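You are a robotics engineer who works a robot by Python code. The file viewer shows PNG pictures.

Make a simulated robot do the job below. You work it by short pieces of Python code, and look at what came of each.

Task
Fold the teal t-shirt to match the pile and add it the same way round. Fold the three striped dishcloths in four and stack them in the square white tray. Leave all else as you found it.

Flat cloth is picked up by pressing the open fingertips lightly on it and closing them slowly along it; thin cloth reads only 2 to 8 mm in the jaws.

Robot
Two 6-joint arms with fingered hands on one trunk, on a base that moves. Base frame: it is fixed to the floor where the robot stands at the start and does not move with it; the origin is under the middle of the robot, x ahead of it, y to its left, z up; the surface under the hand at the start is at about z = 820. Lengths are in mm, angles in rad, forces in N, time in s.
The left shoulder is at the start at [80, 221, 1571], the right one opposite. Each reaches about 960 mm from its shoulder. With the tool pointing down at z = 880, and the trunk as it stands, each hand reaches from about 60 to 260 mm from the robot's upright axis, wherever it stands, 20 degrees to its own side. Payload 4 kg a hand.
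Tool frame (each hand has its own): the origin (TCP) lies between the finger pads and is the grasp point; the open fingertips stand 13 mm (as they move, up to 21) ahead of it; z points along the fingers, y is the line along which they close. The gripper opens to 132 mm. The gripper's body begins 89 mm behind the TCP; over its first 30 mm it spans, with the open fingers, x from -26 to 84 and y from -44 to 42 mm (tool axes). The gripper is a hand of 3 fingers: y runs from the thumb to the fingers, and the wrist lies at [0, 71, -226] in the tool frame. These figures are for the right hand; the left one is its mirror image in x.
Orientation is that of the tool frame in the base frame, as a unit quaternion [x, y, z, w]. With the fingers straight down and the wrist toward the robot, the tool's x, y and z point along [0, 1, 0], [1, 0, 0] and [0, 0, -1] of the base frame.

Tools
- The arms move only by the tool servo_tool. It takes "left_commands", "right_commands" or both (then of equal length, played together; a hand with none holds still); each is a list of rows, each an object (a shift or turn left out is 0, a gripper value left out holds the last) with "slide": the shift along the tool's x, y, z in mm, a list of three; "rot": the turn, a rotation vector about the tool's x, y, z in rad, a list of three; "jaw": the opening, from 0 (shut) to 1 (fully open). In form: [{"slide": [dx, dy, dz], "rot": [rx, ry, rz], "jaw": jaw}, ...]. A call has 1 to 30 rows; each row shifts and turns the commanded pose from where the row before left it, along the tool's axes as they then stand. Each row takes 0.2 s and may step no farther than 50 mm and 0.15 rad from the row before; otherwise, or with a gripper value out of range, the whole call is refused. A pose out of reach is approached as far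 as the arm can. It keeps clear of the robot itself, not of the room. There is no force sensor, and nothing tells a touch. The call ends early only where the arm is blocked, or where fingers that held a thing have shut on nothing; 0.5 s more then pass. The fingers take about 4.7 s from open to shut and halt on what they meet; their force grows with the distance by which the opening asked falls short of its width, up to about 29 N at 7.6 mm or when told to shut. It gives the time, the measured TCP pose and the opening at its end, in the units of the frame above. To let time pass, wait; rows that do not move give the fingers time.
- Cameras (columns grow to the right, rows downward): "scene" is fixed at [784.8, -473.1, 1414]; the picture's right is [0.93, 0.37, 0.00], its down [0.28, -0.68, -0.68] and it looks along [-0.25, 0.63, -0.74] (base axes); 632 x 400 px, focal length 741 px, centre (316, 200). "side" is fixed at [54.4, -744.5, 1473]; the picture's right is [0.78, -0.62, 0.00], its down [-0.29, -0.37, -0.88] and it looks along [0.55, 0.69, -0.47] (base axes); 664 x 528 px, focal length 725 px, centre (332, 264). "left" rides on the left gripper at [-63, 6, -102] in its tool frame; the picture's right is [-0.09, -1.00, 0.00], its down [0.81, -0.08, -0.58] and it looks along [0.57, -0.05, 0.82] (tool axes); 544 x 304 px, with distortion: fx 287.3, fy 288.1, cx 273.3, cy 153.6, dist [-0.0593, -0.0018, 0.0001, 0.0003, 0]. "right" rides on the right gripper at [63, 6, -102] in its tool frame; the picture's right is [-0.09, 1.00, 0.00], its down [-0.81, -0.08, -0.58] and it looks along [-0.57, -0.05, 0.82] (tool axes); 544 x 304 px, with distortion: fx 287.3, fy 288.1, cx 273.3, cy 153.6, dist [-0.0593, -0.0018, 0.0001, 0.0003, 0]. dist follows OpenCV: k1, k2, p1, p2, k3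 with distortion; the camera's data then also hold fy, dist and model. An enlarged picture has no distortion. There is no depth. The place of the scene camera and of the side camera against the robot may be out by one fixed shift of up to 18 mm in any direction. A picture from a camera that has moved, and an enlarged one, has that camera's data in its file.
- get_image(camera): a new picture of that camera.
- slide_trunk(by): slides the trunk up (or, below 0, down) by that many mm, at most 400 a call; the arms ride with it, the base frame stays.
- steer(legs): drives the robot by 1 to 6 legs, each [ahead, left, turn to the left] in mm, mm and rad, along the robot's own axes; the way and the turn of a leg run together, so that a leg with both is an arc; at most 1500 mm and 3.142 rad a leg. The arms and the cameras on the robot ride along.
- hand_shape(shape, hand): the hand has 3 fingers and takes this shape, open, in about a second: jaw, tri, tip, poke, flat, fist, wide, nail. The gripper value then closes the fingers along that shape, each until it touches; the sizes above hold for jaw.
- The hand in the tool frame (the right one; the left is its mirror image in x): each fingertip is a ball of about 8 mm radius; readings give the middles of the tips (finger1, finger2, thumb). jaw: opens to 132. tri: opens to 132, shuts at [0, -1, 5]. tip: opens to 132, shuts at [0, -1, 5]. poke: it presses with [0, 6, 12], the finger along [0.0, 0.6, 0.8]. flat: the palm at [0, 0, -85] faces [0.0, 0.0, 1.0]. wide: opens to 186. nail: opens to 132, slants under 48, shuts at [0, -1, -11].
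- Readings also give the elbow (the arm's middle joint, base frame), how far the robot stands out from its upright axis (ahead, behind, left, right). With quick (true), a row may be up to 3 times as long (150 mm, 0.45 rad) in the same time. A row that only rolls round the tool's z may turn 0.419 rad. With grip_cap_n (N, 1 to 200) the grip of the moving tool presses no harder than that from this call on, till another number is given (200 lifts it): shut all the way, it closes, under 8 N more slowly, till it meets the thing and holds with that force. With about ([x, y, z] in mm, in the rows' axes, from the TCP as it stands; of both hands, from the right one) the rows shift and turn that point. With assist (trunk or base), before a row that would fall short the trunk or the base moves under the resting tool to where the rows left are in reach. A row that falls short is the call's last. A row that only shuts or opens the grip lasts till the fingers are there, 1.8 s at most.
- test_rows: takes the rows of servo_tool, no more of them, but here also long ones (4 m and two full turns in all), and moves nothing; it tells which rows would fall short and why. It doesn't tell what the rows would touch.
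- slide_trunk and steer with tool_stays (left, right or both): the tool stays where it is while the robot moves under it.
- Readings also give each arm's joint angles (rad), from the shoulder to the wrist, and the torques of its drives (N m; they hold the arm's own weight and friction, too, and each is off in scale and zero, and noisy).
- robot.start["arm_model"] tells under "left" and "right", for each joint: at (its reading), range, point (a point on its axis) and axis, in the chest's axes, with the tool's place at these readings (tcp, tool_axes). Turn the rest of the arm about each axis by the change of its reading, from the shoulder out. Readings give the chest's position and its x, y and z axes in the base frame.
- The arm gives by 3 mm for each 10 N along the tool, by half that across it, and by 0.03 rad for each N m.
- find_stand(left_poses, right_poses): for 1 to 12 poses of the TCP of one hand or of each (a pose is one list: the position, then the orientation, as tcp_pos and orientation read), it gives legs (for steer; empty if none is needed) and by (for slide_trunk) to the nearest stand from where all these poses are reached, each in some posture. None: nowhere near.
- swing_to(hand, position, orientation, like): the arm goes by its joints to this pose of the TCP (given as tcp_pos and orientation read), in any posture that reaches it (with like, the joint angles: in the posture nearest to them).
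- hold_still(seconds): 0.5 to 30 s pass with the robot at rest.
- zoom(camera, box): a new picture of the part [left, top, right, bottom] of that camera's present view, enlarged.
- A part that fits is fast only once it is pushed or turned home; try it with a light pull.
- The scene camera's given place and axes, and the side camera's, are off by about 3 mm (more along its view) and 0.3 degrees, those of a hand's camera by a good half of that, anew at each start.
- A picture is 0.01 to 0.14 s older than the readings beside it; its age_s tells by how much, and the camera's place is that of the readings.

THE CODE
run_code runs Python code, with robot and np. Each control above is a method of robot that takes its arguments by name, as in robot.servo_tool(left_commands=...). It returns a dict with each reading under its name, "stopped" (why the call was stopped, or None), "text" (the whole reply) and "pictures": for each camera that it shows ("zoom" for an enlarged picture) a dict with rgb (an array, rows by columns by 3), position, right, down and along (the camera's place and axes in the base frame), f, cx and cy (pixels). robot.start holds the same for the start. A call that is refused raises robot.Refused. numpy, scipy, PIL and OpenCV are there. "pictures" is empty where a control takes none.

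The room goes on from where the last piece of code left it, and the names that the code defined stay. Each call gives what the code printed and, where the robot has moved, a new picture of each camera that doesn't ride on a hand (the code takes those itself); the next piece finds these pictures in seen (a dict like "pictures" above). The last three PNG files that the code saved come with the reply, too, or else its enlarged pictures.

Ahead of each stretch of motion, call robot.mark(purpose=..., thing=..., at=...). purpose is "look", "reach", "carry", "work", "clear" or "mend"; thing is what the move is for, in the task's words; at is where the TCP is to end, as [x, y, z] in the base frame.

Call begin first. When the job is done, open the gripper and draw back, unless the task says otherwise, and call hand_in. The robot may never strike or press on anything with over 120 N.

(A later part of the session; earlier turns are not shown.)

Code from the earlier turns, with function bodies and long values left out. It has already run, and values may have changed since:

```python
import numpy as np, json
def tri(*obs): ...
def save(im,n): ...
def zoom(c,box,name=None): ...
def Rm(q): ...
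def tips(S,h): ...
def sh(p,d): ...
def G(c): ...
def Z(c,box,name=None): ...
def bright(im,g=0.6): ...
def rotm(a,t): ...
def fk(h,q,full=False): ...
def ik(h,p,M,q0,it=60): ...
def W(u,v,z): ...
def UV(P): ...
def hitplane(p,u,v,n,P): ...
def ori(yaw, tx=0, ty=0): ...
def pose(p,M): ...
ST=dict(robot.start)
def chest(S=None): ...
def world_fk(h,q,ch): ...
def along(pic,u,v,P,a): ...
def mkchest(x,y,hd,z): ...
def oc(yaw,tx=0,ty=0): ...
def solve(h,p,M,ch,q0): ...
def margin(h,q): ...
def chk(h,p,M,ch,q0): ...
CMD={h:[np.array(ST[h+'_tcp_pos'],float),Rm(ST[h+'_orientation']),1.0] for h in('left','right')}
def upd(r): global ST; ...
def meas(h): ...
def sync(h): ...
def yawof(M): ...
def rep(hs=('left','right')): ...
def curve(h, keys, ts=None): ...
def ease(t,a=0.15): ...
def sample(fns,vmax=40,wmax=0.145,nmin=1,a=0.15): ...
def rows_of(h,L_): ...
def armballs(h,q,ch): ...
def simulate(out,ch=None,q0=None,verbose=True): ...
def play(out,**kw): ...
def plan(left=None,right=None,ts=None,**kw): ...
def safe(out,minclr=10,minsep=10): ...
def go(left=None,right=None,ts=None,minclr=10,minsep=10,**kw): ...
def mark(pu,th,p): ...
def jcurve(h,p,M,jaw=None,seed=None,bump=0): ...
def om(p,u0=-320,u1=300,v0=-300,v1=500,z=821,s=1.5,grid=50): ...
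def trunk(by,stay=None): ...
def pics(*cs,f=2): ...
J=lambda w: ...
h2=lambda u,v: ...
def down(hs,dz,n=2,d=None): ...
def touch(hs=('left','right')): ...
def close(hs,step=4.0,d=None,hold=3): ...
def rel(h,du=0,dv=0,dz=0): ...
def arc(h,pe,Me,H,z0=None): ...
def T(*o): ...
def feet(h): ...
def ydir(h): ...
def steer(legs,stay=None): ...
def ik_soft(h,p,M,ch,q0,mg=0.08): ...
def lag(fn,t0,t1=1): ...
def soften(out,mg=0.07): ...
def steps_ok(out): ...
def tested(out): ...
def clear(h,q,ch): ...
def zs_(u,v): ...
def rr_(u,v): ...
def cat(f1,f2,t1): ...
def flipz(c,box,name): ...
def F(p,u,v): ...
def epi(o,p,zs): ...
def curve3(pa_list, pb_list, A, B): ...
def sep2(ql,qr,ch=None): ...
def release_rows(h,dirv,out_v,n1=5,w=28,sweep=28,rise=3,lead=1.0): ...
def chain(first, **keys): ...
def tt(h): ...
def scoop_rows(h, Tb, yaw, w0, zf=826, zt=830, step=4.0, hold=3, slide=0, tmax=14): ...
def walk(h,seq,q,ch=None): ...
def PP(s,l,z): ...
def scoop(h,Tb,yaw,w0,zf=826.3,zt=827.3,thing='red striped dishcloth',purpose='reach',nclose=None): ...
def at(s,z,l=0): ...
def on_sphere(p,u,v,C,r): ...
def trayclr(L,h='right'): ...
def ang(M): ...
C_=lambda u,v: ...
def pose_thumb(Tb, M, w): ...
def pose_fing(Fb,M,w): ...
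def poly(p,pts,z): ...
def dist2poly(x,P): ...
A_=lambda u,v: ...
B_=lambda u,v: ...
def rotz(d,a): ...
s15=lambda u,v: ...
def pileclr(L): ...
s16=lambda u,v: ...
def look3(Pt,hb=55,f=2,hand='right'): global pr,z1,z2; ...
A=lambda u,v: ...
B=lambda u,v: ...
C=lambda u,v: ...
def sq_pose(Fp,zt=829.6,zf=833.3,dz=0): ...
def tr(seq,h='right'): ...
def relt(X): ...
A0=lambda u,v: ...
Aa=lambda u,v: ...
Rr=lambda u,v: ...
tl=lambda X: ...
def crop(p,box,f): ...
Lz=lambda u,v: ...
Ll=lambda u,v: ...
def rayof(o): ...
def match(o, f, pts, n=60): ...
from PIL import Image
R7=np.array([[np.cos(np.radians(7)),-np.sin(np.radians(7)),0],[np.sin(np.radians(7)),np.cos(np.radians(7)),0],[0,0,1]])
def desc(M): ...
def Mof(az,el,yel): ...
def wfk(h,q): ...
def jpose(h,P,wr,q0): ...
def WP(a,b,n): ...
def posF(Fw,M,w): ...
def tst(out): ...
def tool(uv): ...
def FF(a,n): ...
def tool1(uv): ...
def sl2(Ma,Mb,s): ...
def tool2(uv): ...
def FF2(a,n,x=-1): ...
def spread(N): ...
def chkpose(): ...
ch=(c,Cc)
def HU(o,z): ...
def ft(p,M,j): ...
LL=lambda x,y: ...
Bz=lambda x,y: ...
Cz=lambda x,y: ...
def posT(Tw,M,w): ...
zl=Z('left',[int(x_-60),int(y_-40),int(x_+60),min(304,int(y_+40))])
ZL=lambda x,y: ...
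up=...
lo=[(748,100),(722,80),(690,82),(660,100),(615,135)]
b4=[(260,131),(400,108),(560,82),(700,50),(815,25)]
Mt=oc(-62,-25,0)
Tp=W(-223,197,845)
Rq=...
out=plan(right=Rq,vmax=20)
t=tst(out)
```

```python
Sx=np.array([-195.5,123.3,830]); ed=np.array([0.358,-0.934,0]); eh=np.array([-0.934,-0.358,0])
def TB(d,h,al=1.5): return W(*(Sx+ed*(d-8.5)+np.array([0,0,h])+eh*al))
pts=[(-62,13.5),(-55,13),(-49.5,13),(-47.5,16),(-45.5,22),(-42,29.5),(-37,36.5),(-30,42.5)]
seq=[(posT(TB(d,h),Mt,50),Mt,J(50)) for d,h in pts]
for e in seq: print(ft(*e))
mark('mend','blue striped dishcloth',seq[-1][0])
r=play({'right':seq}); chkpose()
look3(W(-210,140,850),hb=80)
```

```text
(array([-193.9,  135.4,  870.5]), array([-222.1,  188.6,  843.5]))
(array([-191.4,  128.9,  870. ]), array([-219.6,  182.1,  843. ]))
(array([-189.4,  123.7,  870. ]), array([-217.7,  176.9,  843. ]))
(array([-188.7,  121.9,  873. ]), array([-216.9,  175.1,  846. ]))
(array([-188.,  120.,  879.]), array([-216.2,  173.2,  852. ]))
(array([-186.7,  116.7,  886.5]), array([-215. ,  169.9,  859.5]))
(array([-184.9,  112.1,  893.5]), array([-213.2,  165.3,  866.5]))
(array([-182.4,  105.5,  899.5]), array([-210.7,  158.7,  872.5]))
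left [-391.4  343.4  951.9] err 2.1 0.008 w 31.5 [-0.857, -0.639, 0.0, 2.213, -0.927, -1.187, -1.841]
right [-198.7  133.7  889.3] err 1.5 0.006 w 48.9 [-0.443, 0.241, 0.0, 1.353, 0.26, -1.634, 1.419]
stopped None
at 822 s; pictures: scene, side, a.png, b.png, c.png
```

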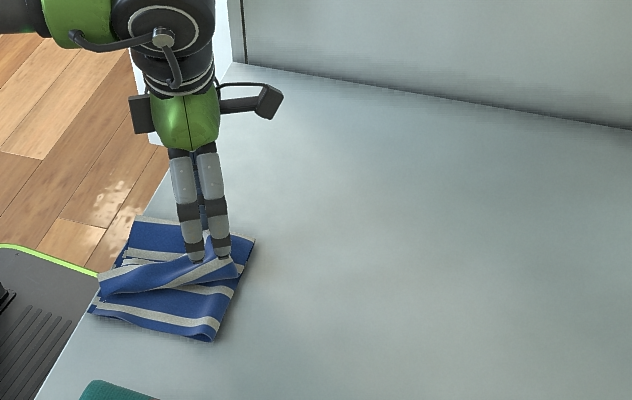

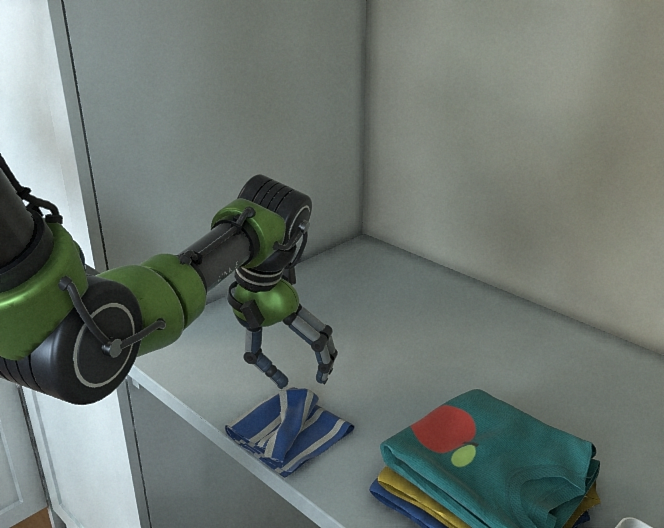

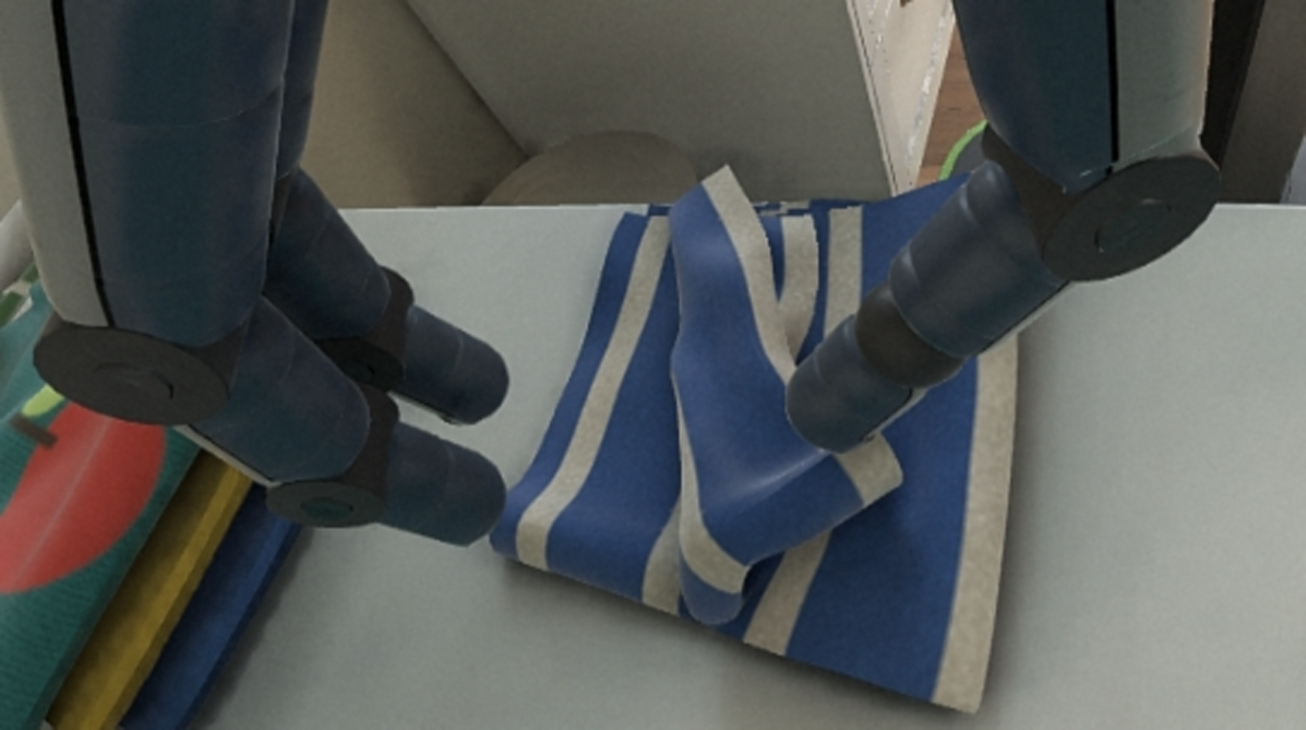

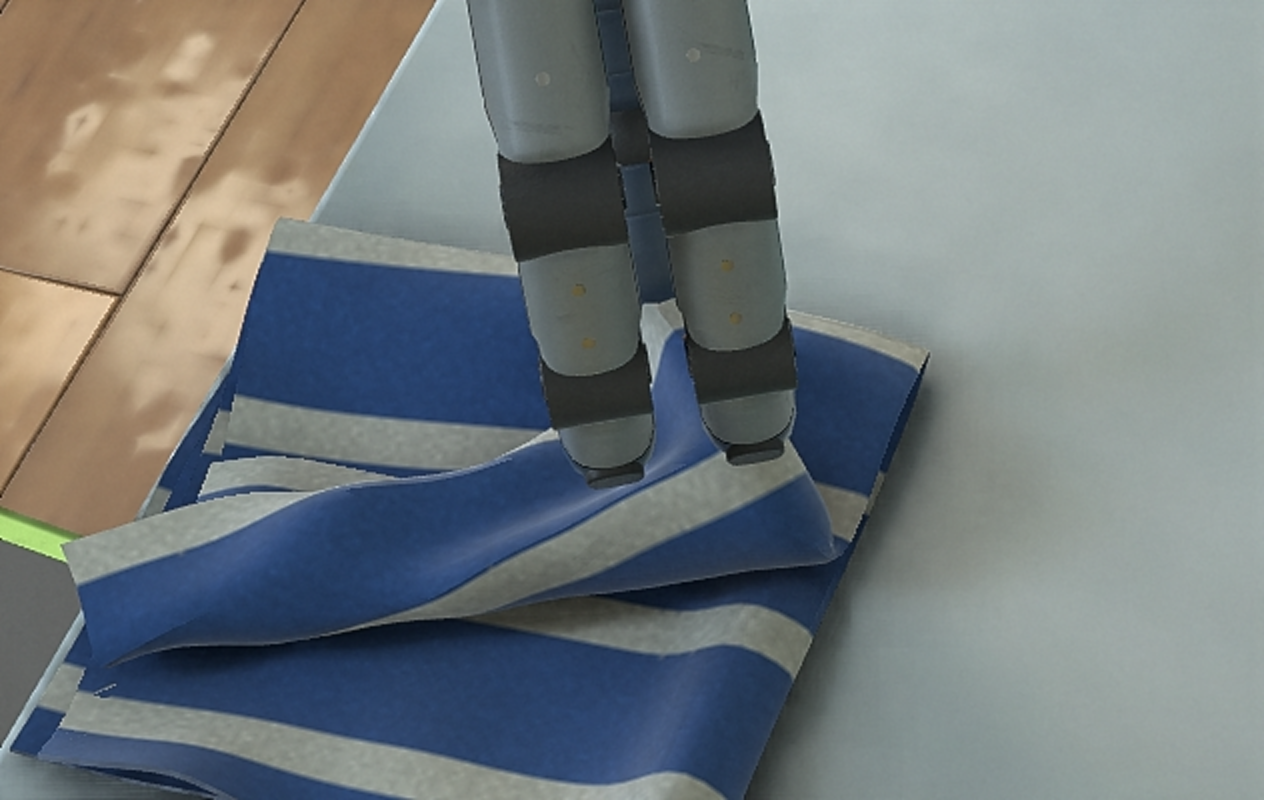

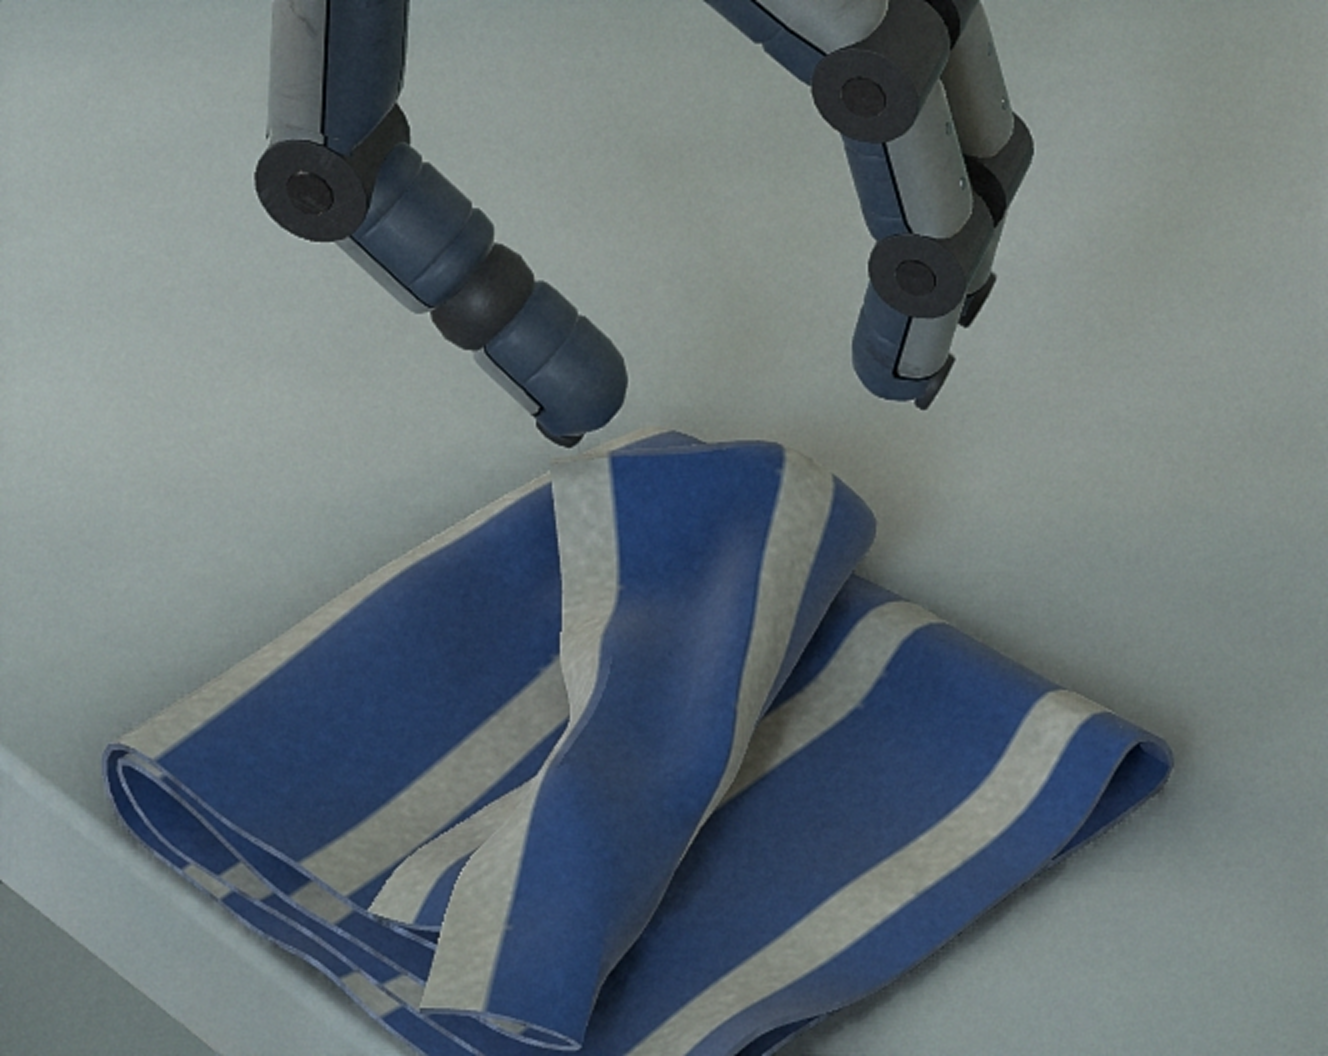

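```python
print('top end',T(B(645,305),C(551,463)))
print('b1 inner',T(A(836,456),C(610,455),B(678,330)))
print('bottom end',[np.round(HU(A(901,482),z),1) for z in (834,838)])
pl=G('left'); zl=Z('left',[268,197,388,277])
Image.fromarray(zl['rgb']).resize((zl['rgb'].shape[1]*2,zl['rgb'].shape[0]*2),Image.LANCZOS).save('b.png')
print('b2 ridge',T(A(747,566),B(790,440)),T(A(741,592),B(806,472)),T(A(705,530),C(783,447)))
print('edge',[match(C(*c_),A,[(880,435),(830,400),(795,365),(778,300),(768,240),(727,165)])[1] for c_ in [(556,530),(560,600),(562,660),(570,720)]])
print('b2 line',[match(C(*c_),B,[(760,445),(720,455),(650,487),(560,535),(480,575),(420,607)])[1] for c_ in [(780,480),(770,550),(755,620),(740,700)]])
```

```text
top end (array([-215.4,  161.7,  853.7]), [1.5, 1.5])
b1 inner (array([-207. ,  157.1,  853.6]), [0.3, 0.9, 1.0])
bottom end [array([-210.6,  167. ,  834. ]), array([-209.2,  167.8,  838. ])]
b2 ridge (array([-181.9,  142.9,  845.4]), [0.5, 0.5]) (array([-177.9,  140.8,  839.7]), [0.2, 0.2]) (array([-186. ,  136.5,  856. ]), [0.7, 0.7])
edge [array([-218.5,  159. ,  844.3]), array([-224.2,  151.9,  836.7]), array([-228.9,  146.6,  829.8]), array([-237.2,  135.5,  828.5])]
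b2 line [array([-185.5,  138.9,  847.4]), array([-199.7,  126.5,  847.5]), array([-210.1,  119.2,  843. ]), array([-222. ,  110.4,  838.4])]
at 822 s; pictures: b.png
```

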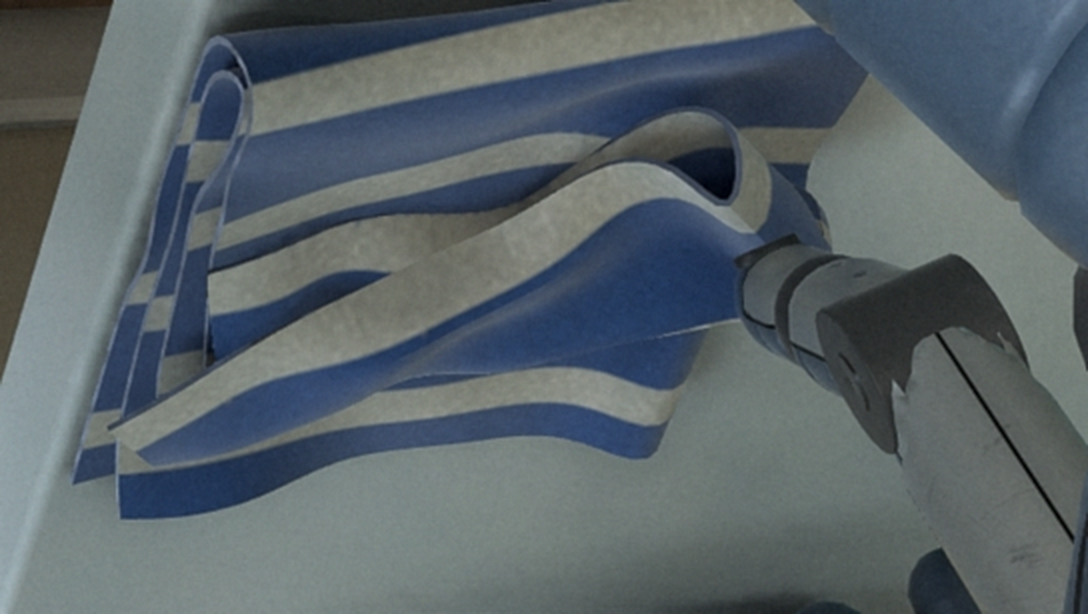

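```python
Mp=oc(-130,-4,33)
Cp_=W(-204.5,154,845.5)   # middle between the tip centres
def posC(Cw,M): return Cw-M@np.array([0,0,4.5])
Pp=posC(Cp_,Mp)
Rq=[(W(-205,150,893),oc(-95,-14,14),J(38)),(Pp-Mp[:,2]*26,Mp,J(28)),(Pp-Mp[:,2]*9,Mp,J(28))]
out=plan(right=Rq,vmax=16,wmax=0.14)
print(safe(out)); 
for sx in (12,-12): print(UV(Pp+Mp@np.array([sx,22,5])))
print(UV(Pp+Mp@np.array([0,-22,4])))
fl=[(Pp,Mp,0),(posC(W(-203,148,868),oc(-127,0,22)),oc(-127,0,22),0),(posC(W(-196,128,886),oc(-122,6,4)),oc(-122,6,4),0),(posC(W(-187,102,882),oc(-116,13,-13)),oc(-116,13,-13),0),(posC(W(-181,84,860),oc(-110,20,-25)),oc(-110,20,-25),0)]
o2=plan(right=Rq+fl,vmax=30,wmax=0.14)
print(len(o2['right']),safe(o2),pileclr(o2['right'])); 
print(tr([(e[0],e[1]) for e in Rq+fl]))
```

```text
rows 12 [ikerr,jmargin,clear,dq] {'right': [0, 0.28, (107, 'palm/top'), 0.23]} sep 70 {'right': [-0.63, -0.01, 0.0, 1.44, -0.3, -0.66, 2.71]}
True
[-210.4  130.9  853.1]
[-226.4  143.1  840.1]
[-190.6  171.   844.4]
rows 22 [ikerr,jmargin,clear,dq] {'right': [0, 0.28, (79, 'cam/top'), 0.28]} sep 69 {'right': [0.05, 0.64, 0.0, 0.42, 1.09, -1.51, 1.49]}
22 True 27
every row is in reach
at 822 s; pictures: scene, side
```

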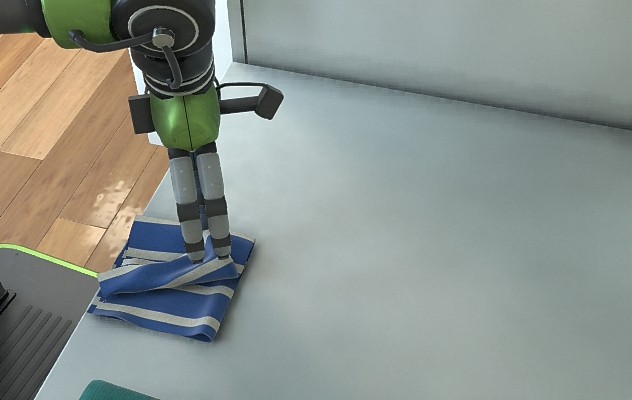

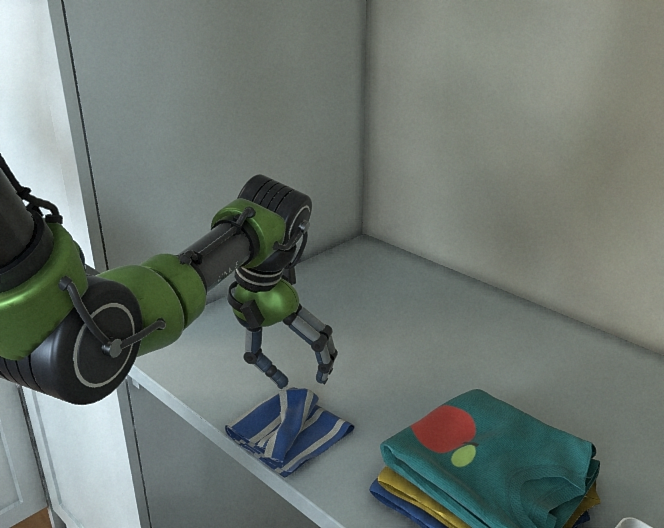

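```python
seq=out['right']+[(Pp-Mp[:,2]*3,Mp,J(28)),(Pp,Mp,J(27))]+[(Pp+np.array([0,0,dz]),Mp,J(w)) for w,dz in [(22,0),(17,0.3),(12,0.6),(7,1),(2,1)]]+[(Pp+np.array([0,0,1.]),Mp,0)]*3
o={'right':seq}; t=tst(o); print(t[:40])
if 'every row' in t:
    mark('mend','blue striped dishcloth',Pp)
    r=play(o); chkpose()
    look3(W(-210,140,850),hb=80)
```

```text
every row is in reach
right fingertips a
left [-391.6  343.3  952. ] err 2.3 0.008 w 31.5 [-0.855, -0.639, 0.0, 2.213, -0.927, -1.185, -1.843]
right [-207.3  155.6  849.7] err 1.2 0.004 w 9.2 [-0.628, -0.007, 0.0, 1.422, -0.298, -0.641, 2.71]
stopped None
at 828 s; pictures: scene, side, a.png, b.png, c.png
```

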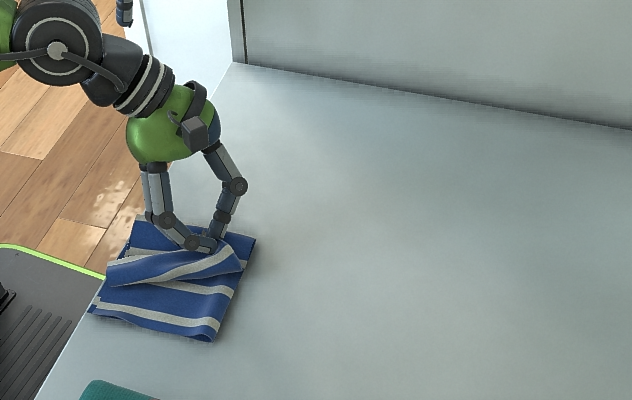

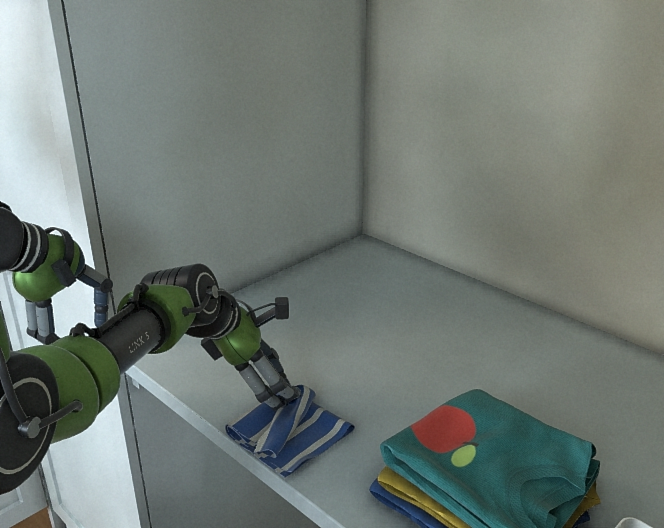

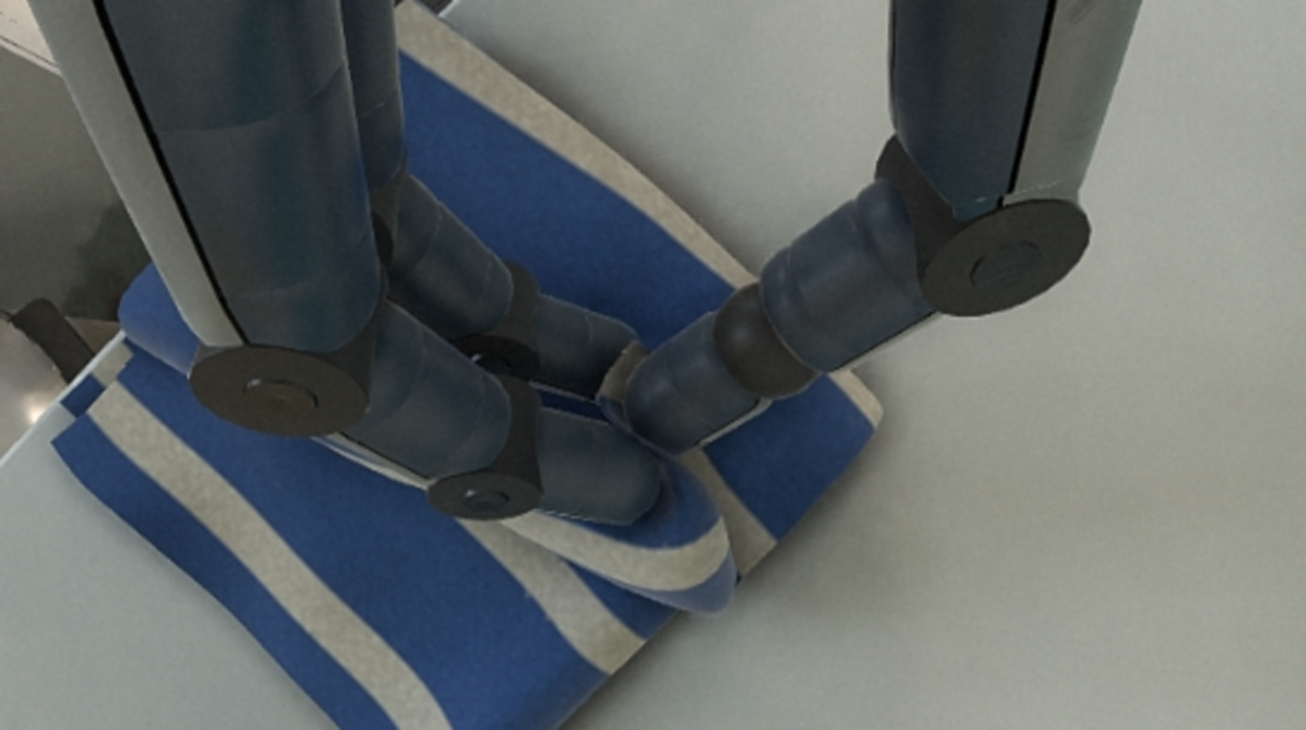

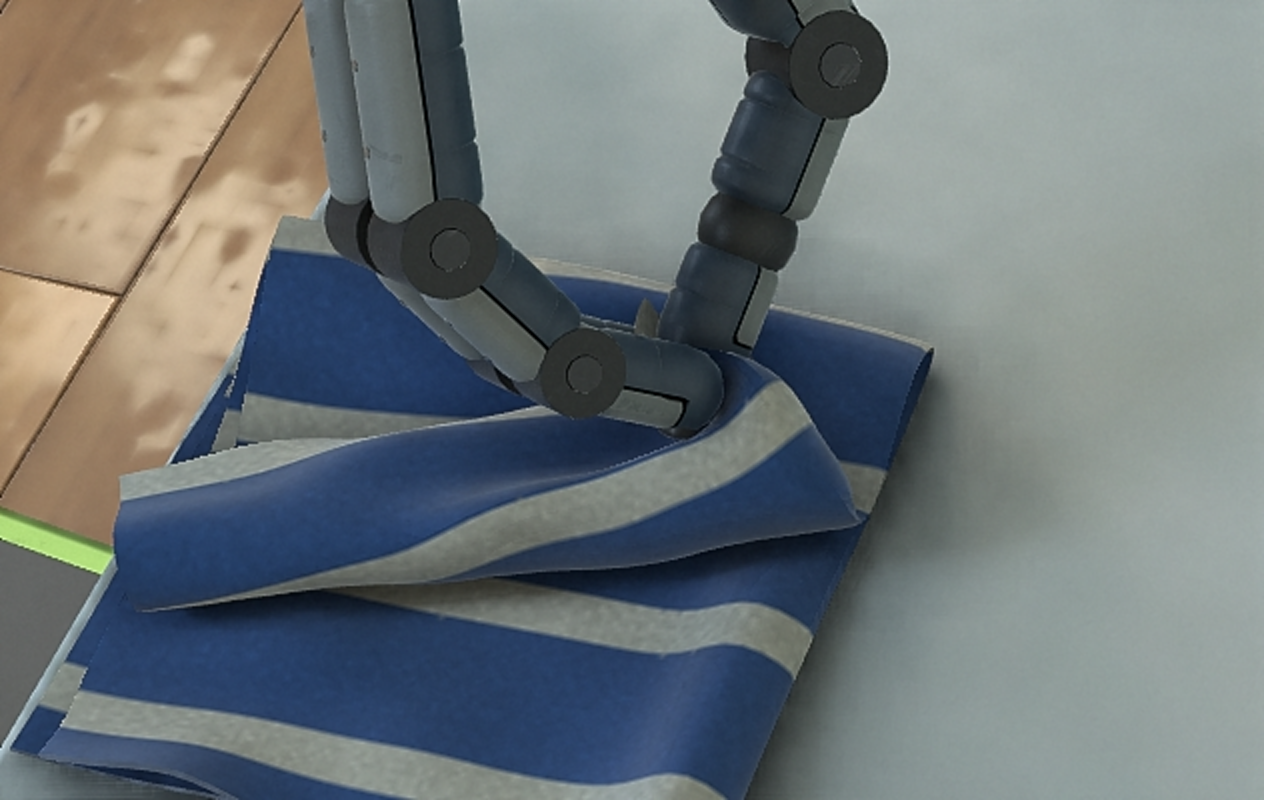

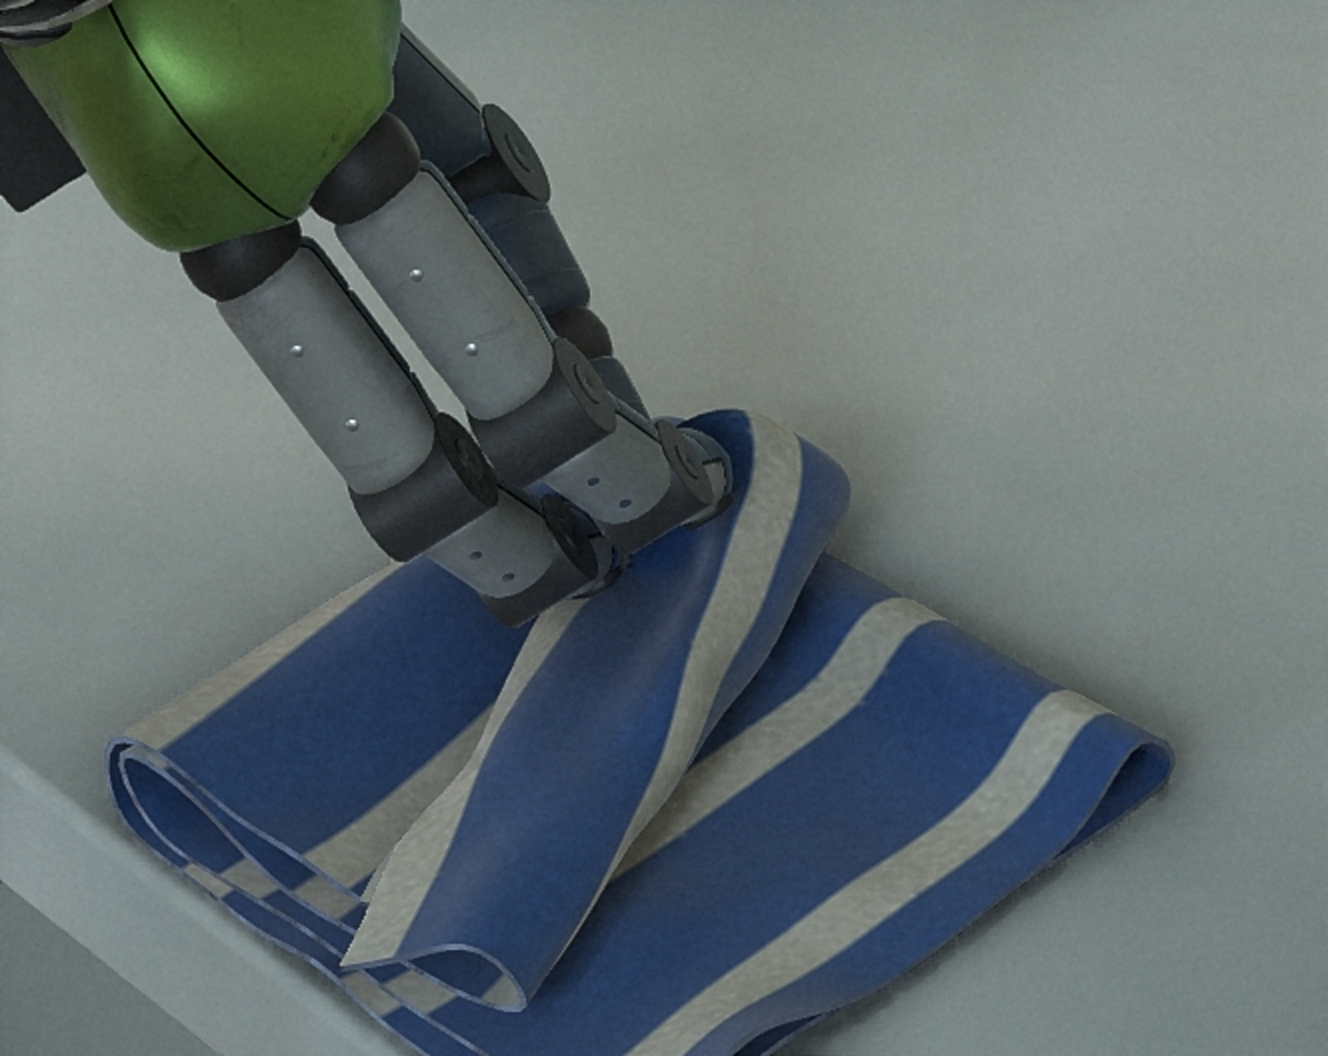

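```python
fl=[(posC(W(*p),oc(*o_)),oc(*o_),0) for p,o_ in [((-200,147,867),(-127,0,23)),((-193,126,882),(-121,6,7)),((-185,101,878),(-114,13,-8)),((-180,83,858),(-108,20,-18))]]
out=plan(right=fl,vmax=11,wmax=0.11)
print(safe(out),pileclr(out['right'])); t=tst(out); print(t[:40])
if 'every row' in t:
    mark('mend','blue striped dishcloth',fl[-1][0])
    r=play(out); chkpose()
    look3(W(-228,115,840),hb=90)
```

```text
rows 13 [ikerr,jmargin,clear,dq] {'right': [0, 0.36, (88, 'cam/top'), 0.21]} sep 89 {'right': [0.05, 0.48, 0.0, 0.72, 1.08, -1.51, 1.53]}
True 30
every row is in reach
right fingertips a
left [-391.7  343.   952.1] err 2.6 0.008 w 31.5 [-0.859, -0.641, 0.0, 2.215, -0.929, -1.189, -1.84]
right [-180.7   81.1  861.7] err 1.6 0.007 w 8.8 [0.049, 0.45, 0.0, 0.784, 1.079, -1.52, 1.548]
stopped None
at 831 s; pictures: scene, side, a.png, b.png, c.png
```

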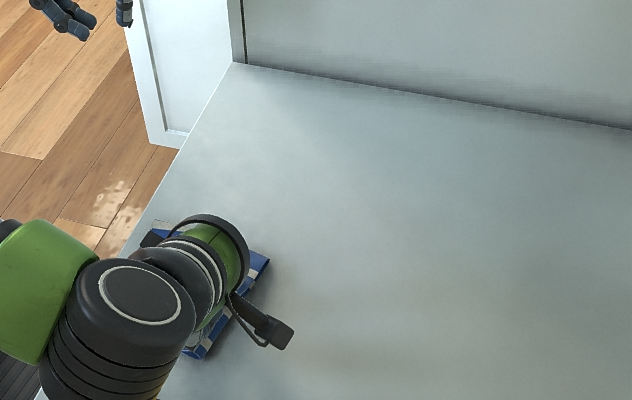

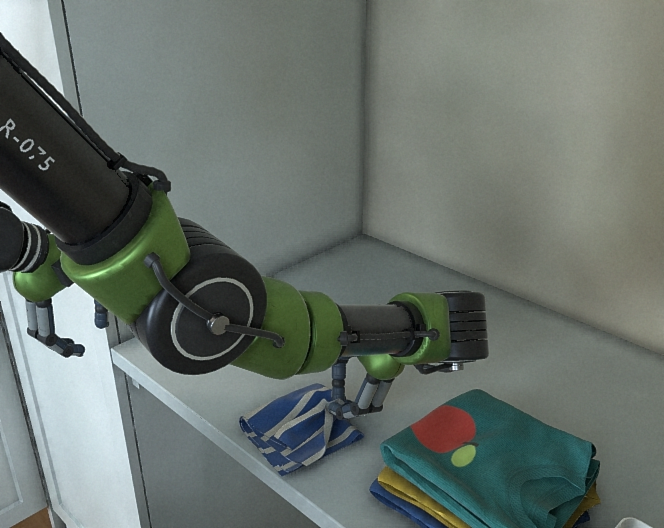

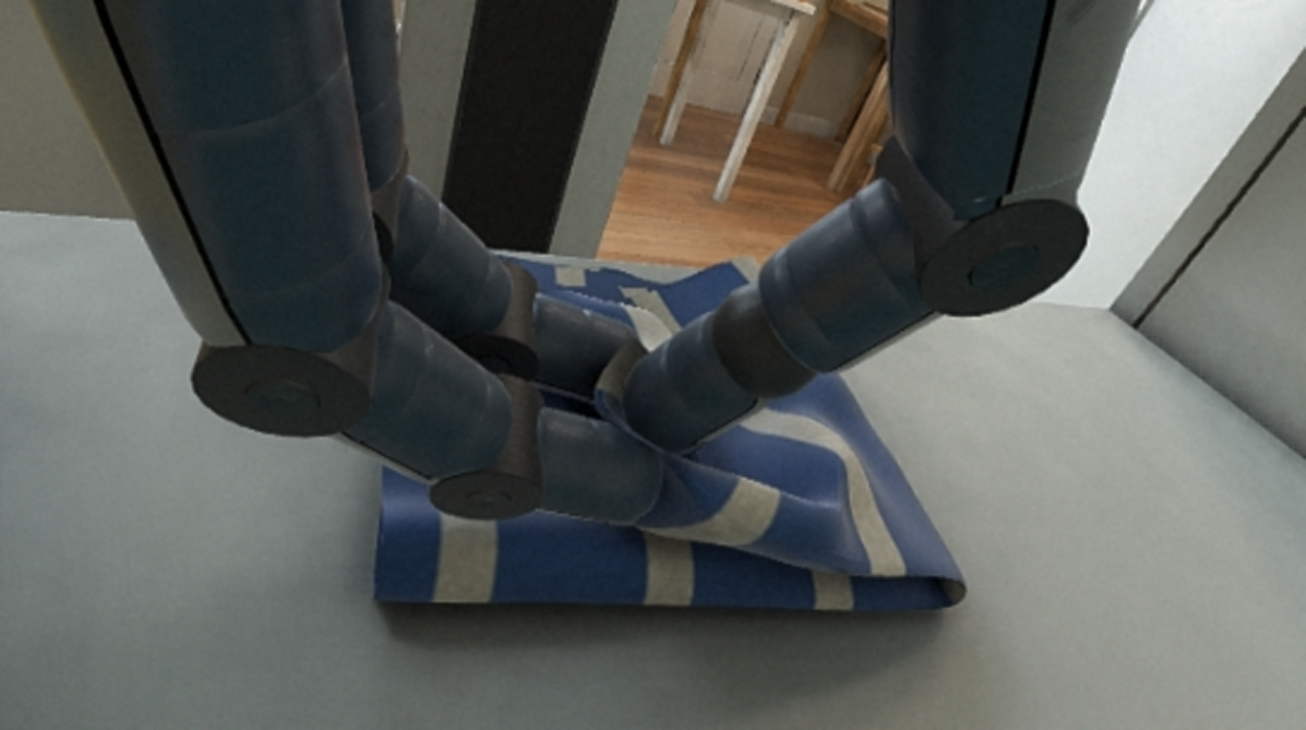

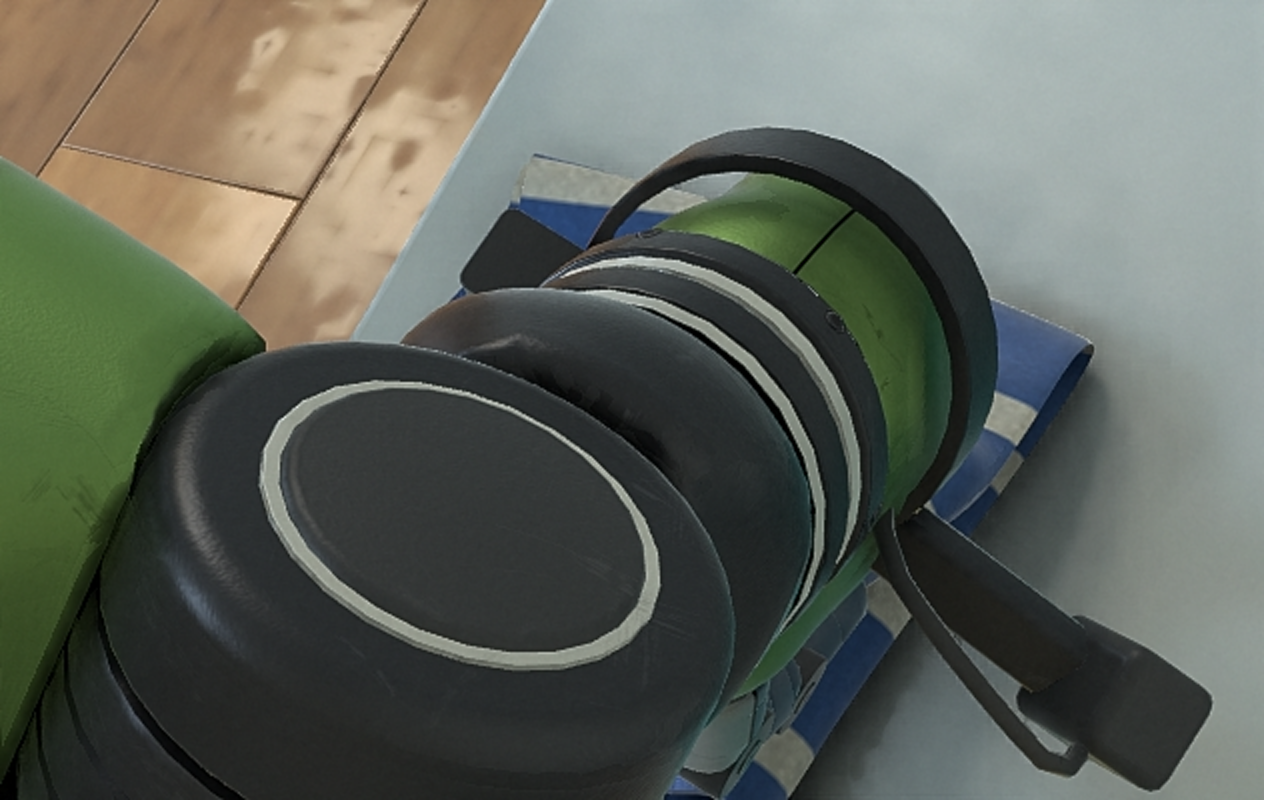

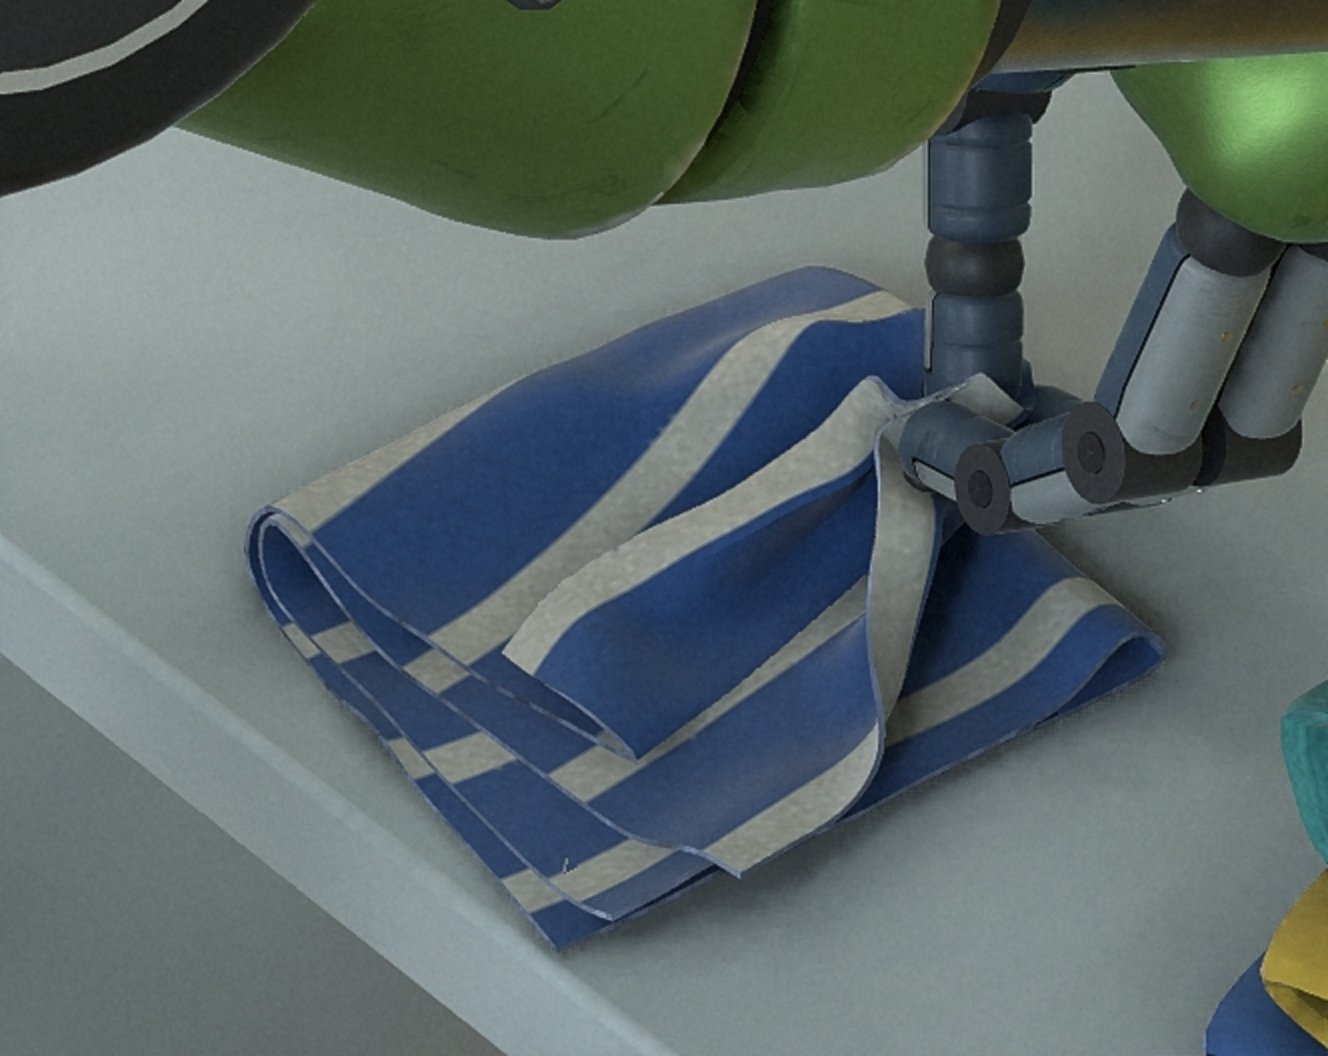

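```python
print('NR1',HU(C(557,950),822),'NR2',HU(C(612,920),827),'NR3',HU(C(742,877),830),HU(C(742,877),836))
print('hook corner',HU(C(503,652),840),'kink',HU(C(637,758),833),T(A(620,288),C(503,652)))
print('far right',T(A(375,598),C(1165,655)))
print('far left',T(A(965,590),B(1092,345)),T(A(955,578),B(1088,342),C(815,266)))
print('near left',T(B(533,154),C(262,508)))
print('b3 far top',T(A(905,573),B(1036,410)),T(A(872,574),B(1018,445)))
print('b5 low',HU(A(850,590),826),HU(A(816,590),826))
print('b2 far top',HU(A(760,520),850))
pl=G('left'); zl=Z('left',[268,197,398,287])
Image.fromarray(zl['rgb']).resize((zl['rgb'].shape[1]*2,zl['rgb'].shape[0]*2),Image.LANCZOS).save('b.png')
```

```text
NR1 [-301.    65.1  822. ] NR2 [-293.1   59.7  827. ] NR3 [-272.7   49.   830. ] [-277.    44.3  836. ]
hook corner [-270.9  112.   840. ] kink [-267.5   80.9  833. ] (array([-264.6,  119.4,  831.3]), [0.2, 0.2])
far right (array([-174.4,   39.4,  823.1]), [0.7, 0.7])
far left (array([-145.8,  157.5,  833.8]), [0.2, 0.2]) (array([-148. ,  158.1,  833.7]), [1.4, 1.3, 0.3])
near left (array([-275.6,  173.1,  839.1]), [0.7, 0.7])
b3 far top (array([-148.4,  131.9,  843.7]), [0.3, 0.3]) (array([-148.6,  121.3,  845.7]), [0.3, 0.3])
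b5 low [-156.   134.9  826. ] [-157.8  126.1  826. ]
b2 far top [-160.8  100.2  850. ]
at 831 s; pictures: b.png
```

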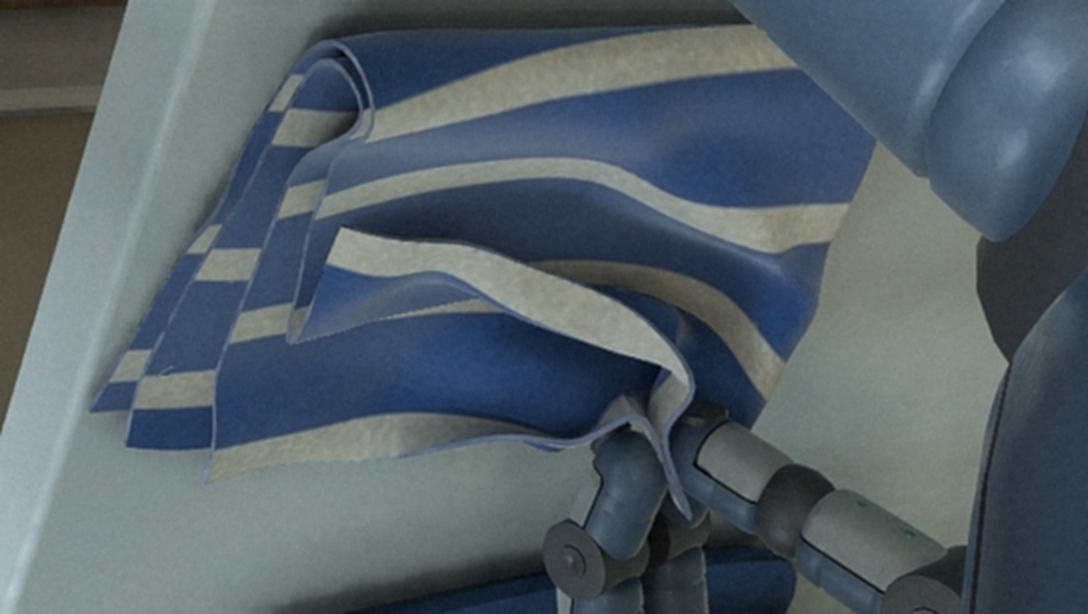

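```python
qr=np.array(ST['right_joint angles'])
for o_ in [(-80,22,0),(-70,22,0),(-60,20,0),(-55,15,0),(-60,22,8),(-50,18,8),(-50,25,10)]:
    M=oc(*o_); q,e=solve('right',posC(W(-178,64,853),M),M,ch,qr)
    t_=R7.T@M@np.array([0.84,0,0.54]); d_=R7.T@M@np.array([-0.54,0,0.84])
    f_=lambda v:'az%.0f el%.0f'%(np.degrees(np.arctan2(v[1],v[0])),np.degrees(np.arcsin(v[2])))
    print(o_,q,round(float(e),1),'roll',f_(t_),'hem',f_(d_),pileclr([(posC(W(-178,64,853),M),M,0)]))
```

```text
(-80, 22, 0) [ 0.07  0.51  0.    0.69  0.98 -1.69  1.07] 0.0 roll az24 el-30 hem az160 el-51 13
(-70, 22, 0) [ 0.05  0.68  0.    0.37  0.89 -1.72  0.87] 0.1 roll az34 el-30 hem az170 el-51 14
(-60, 20, 0) [ 0.01  0.84  0.    0.08  0.76 -1.68  0.68] 7.5 roll az42 el-30 hem az-178 el-52 16
(-55, 15, 0) [-0.03  0.74  0.    0.31  0.69 -1.75  0.74] 0.1 roll az44 el-31 hem az-167 el-54 20
(-60, 22, 8) [ 0.06  0.66  0.    0.41  0.86 -1.78  0.7 ] 0.1 roll az40 el-23 hem az171 el-57 13
(-50, 18, 8) [ 0.01  0.74  0.    0.29  0.72 -1.78  0.57] 0.1 roll az48 el-23 hem az-174 el-60 17
(-50, 25, 10) [ 0.05  0.65  0.    0.44  0.8  -1.92  0.6 ] 21.7 roll az50 el-20 hem az175 el-57 14
at 831 s; pictures: none, as the robot has not moved
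```

```python
fl=[(posC(W(*p),oc(*o_)),oc(*o_),0) for p,o_ in [((-183,73,862),(-86,21,-4)),((-181,63,854),(-64,21,9))]]
out=plan(right=fl,vmax=8,wmax=0.11)
print(safe(out),pileclr(out['right'])); t=tst(out); print(t[:140])
if 'every row' in t:
    mark('mend','blue striped dishcloth',fl[-1][0])
    r=play(out); chkpose()
    look3(W(-228,105,840),hb=90)
```

```text
rows 8 [ikerr,jmargin,clear,dq] {'right': [0, 0.22, (46, 'palm/top'), 0.13]} sep 229 {'right': [0.07, 0.52, 0.0, 0.66, 0.91, -1.79, 0.81]}
True 12
every row is in reach
right fingertips at the last pose, as now bent (base frame): [[544.0, -160.0, 855.0], [524.0, -172.0, 851.0], [529.0, 
left [-391.4  342.9  952. ] err 2.6 0.008 w 31.5 [-0.859, -0.641, 0.0, 2.215, -0.929, -1.187, -1.84]
right [-181.5   60.8  857.8] err 0.9 0.006 w 8.0 [0.07, 0.496, 0.0, 0.714, 0.913, -1.803, 0.833]
stopped None
at 834 s; pictures: scene, side, a.png, b.png, c.png
```

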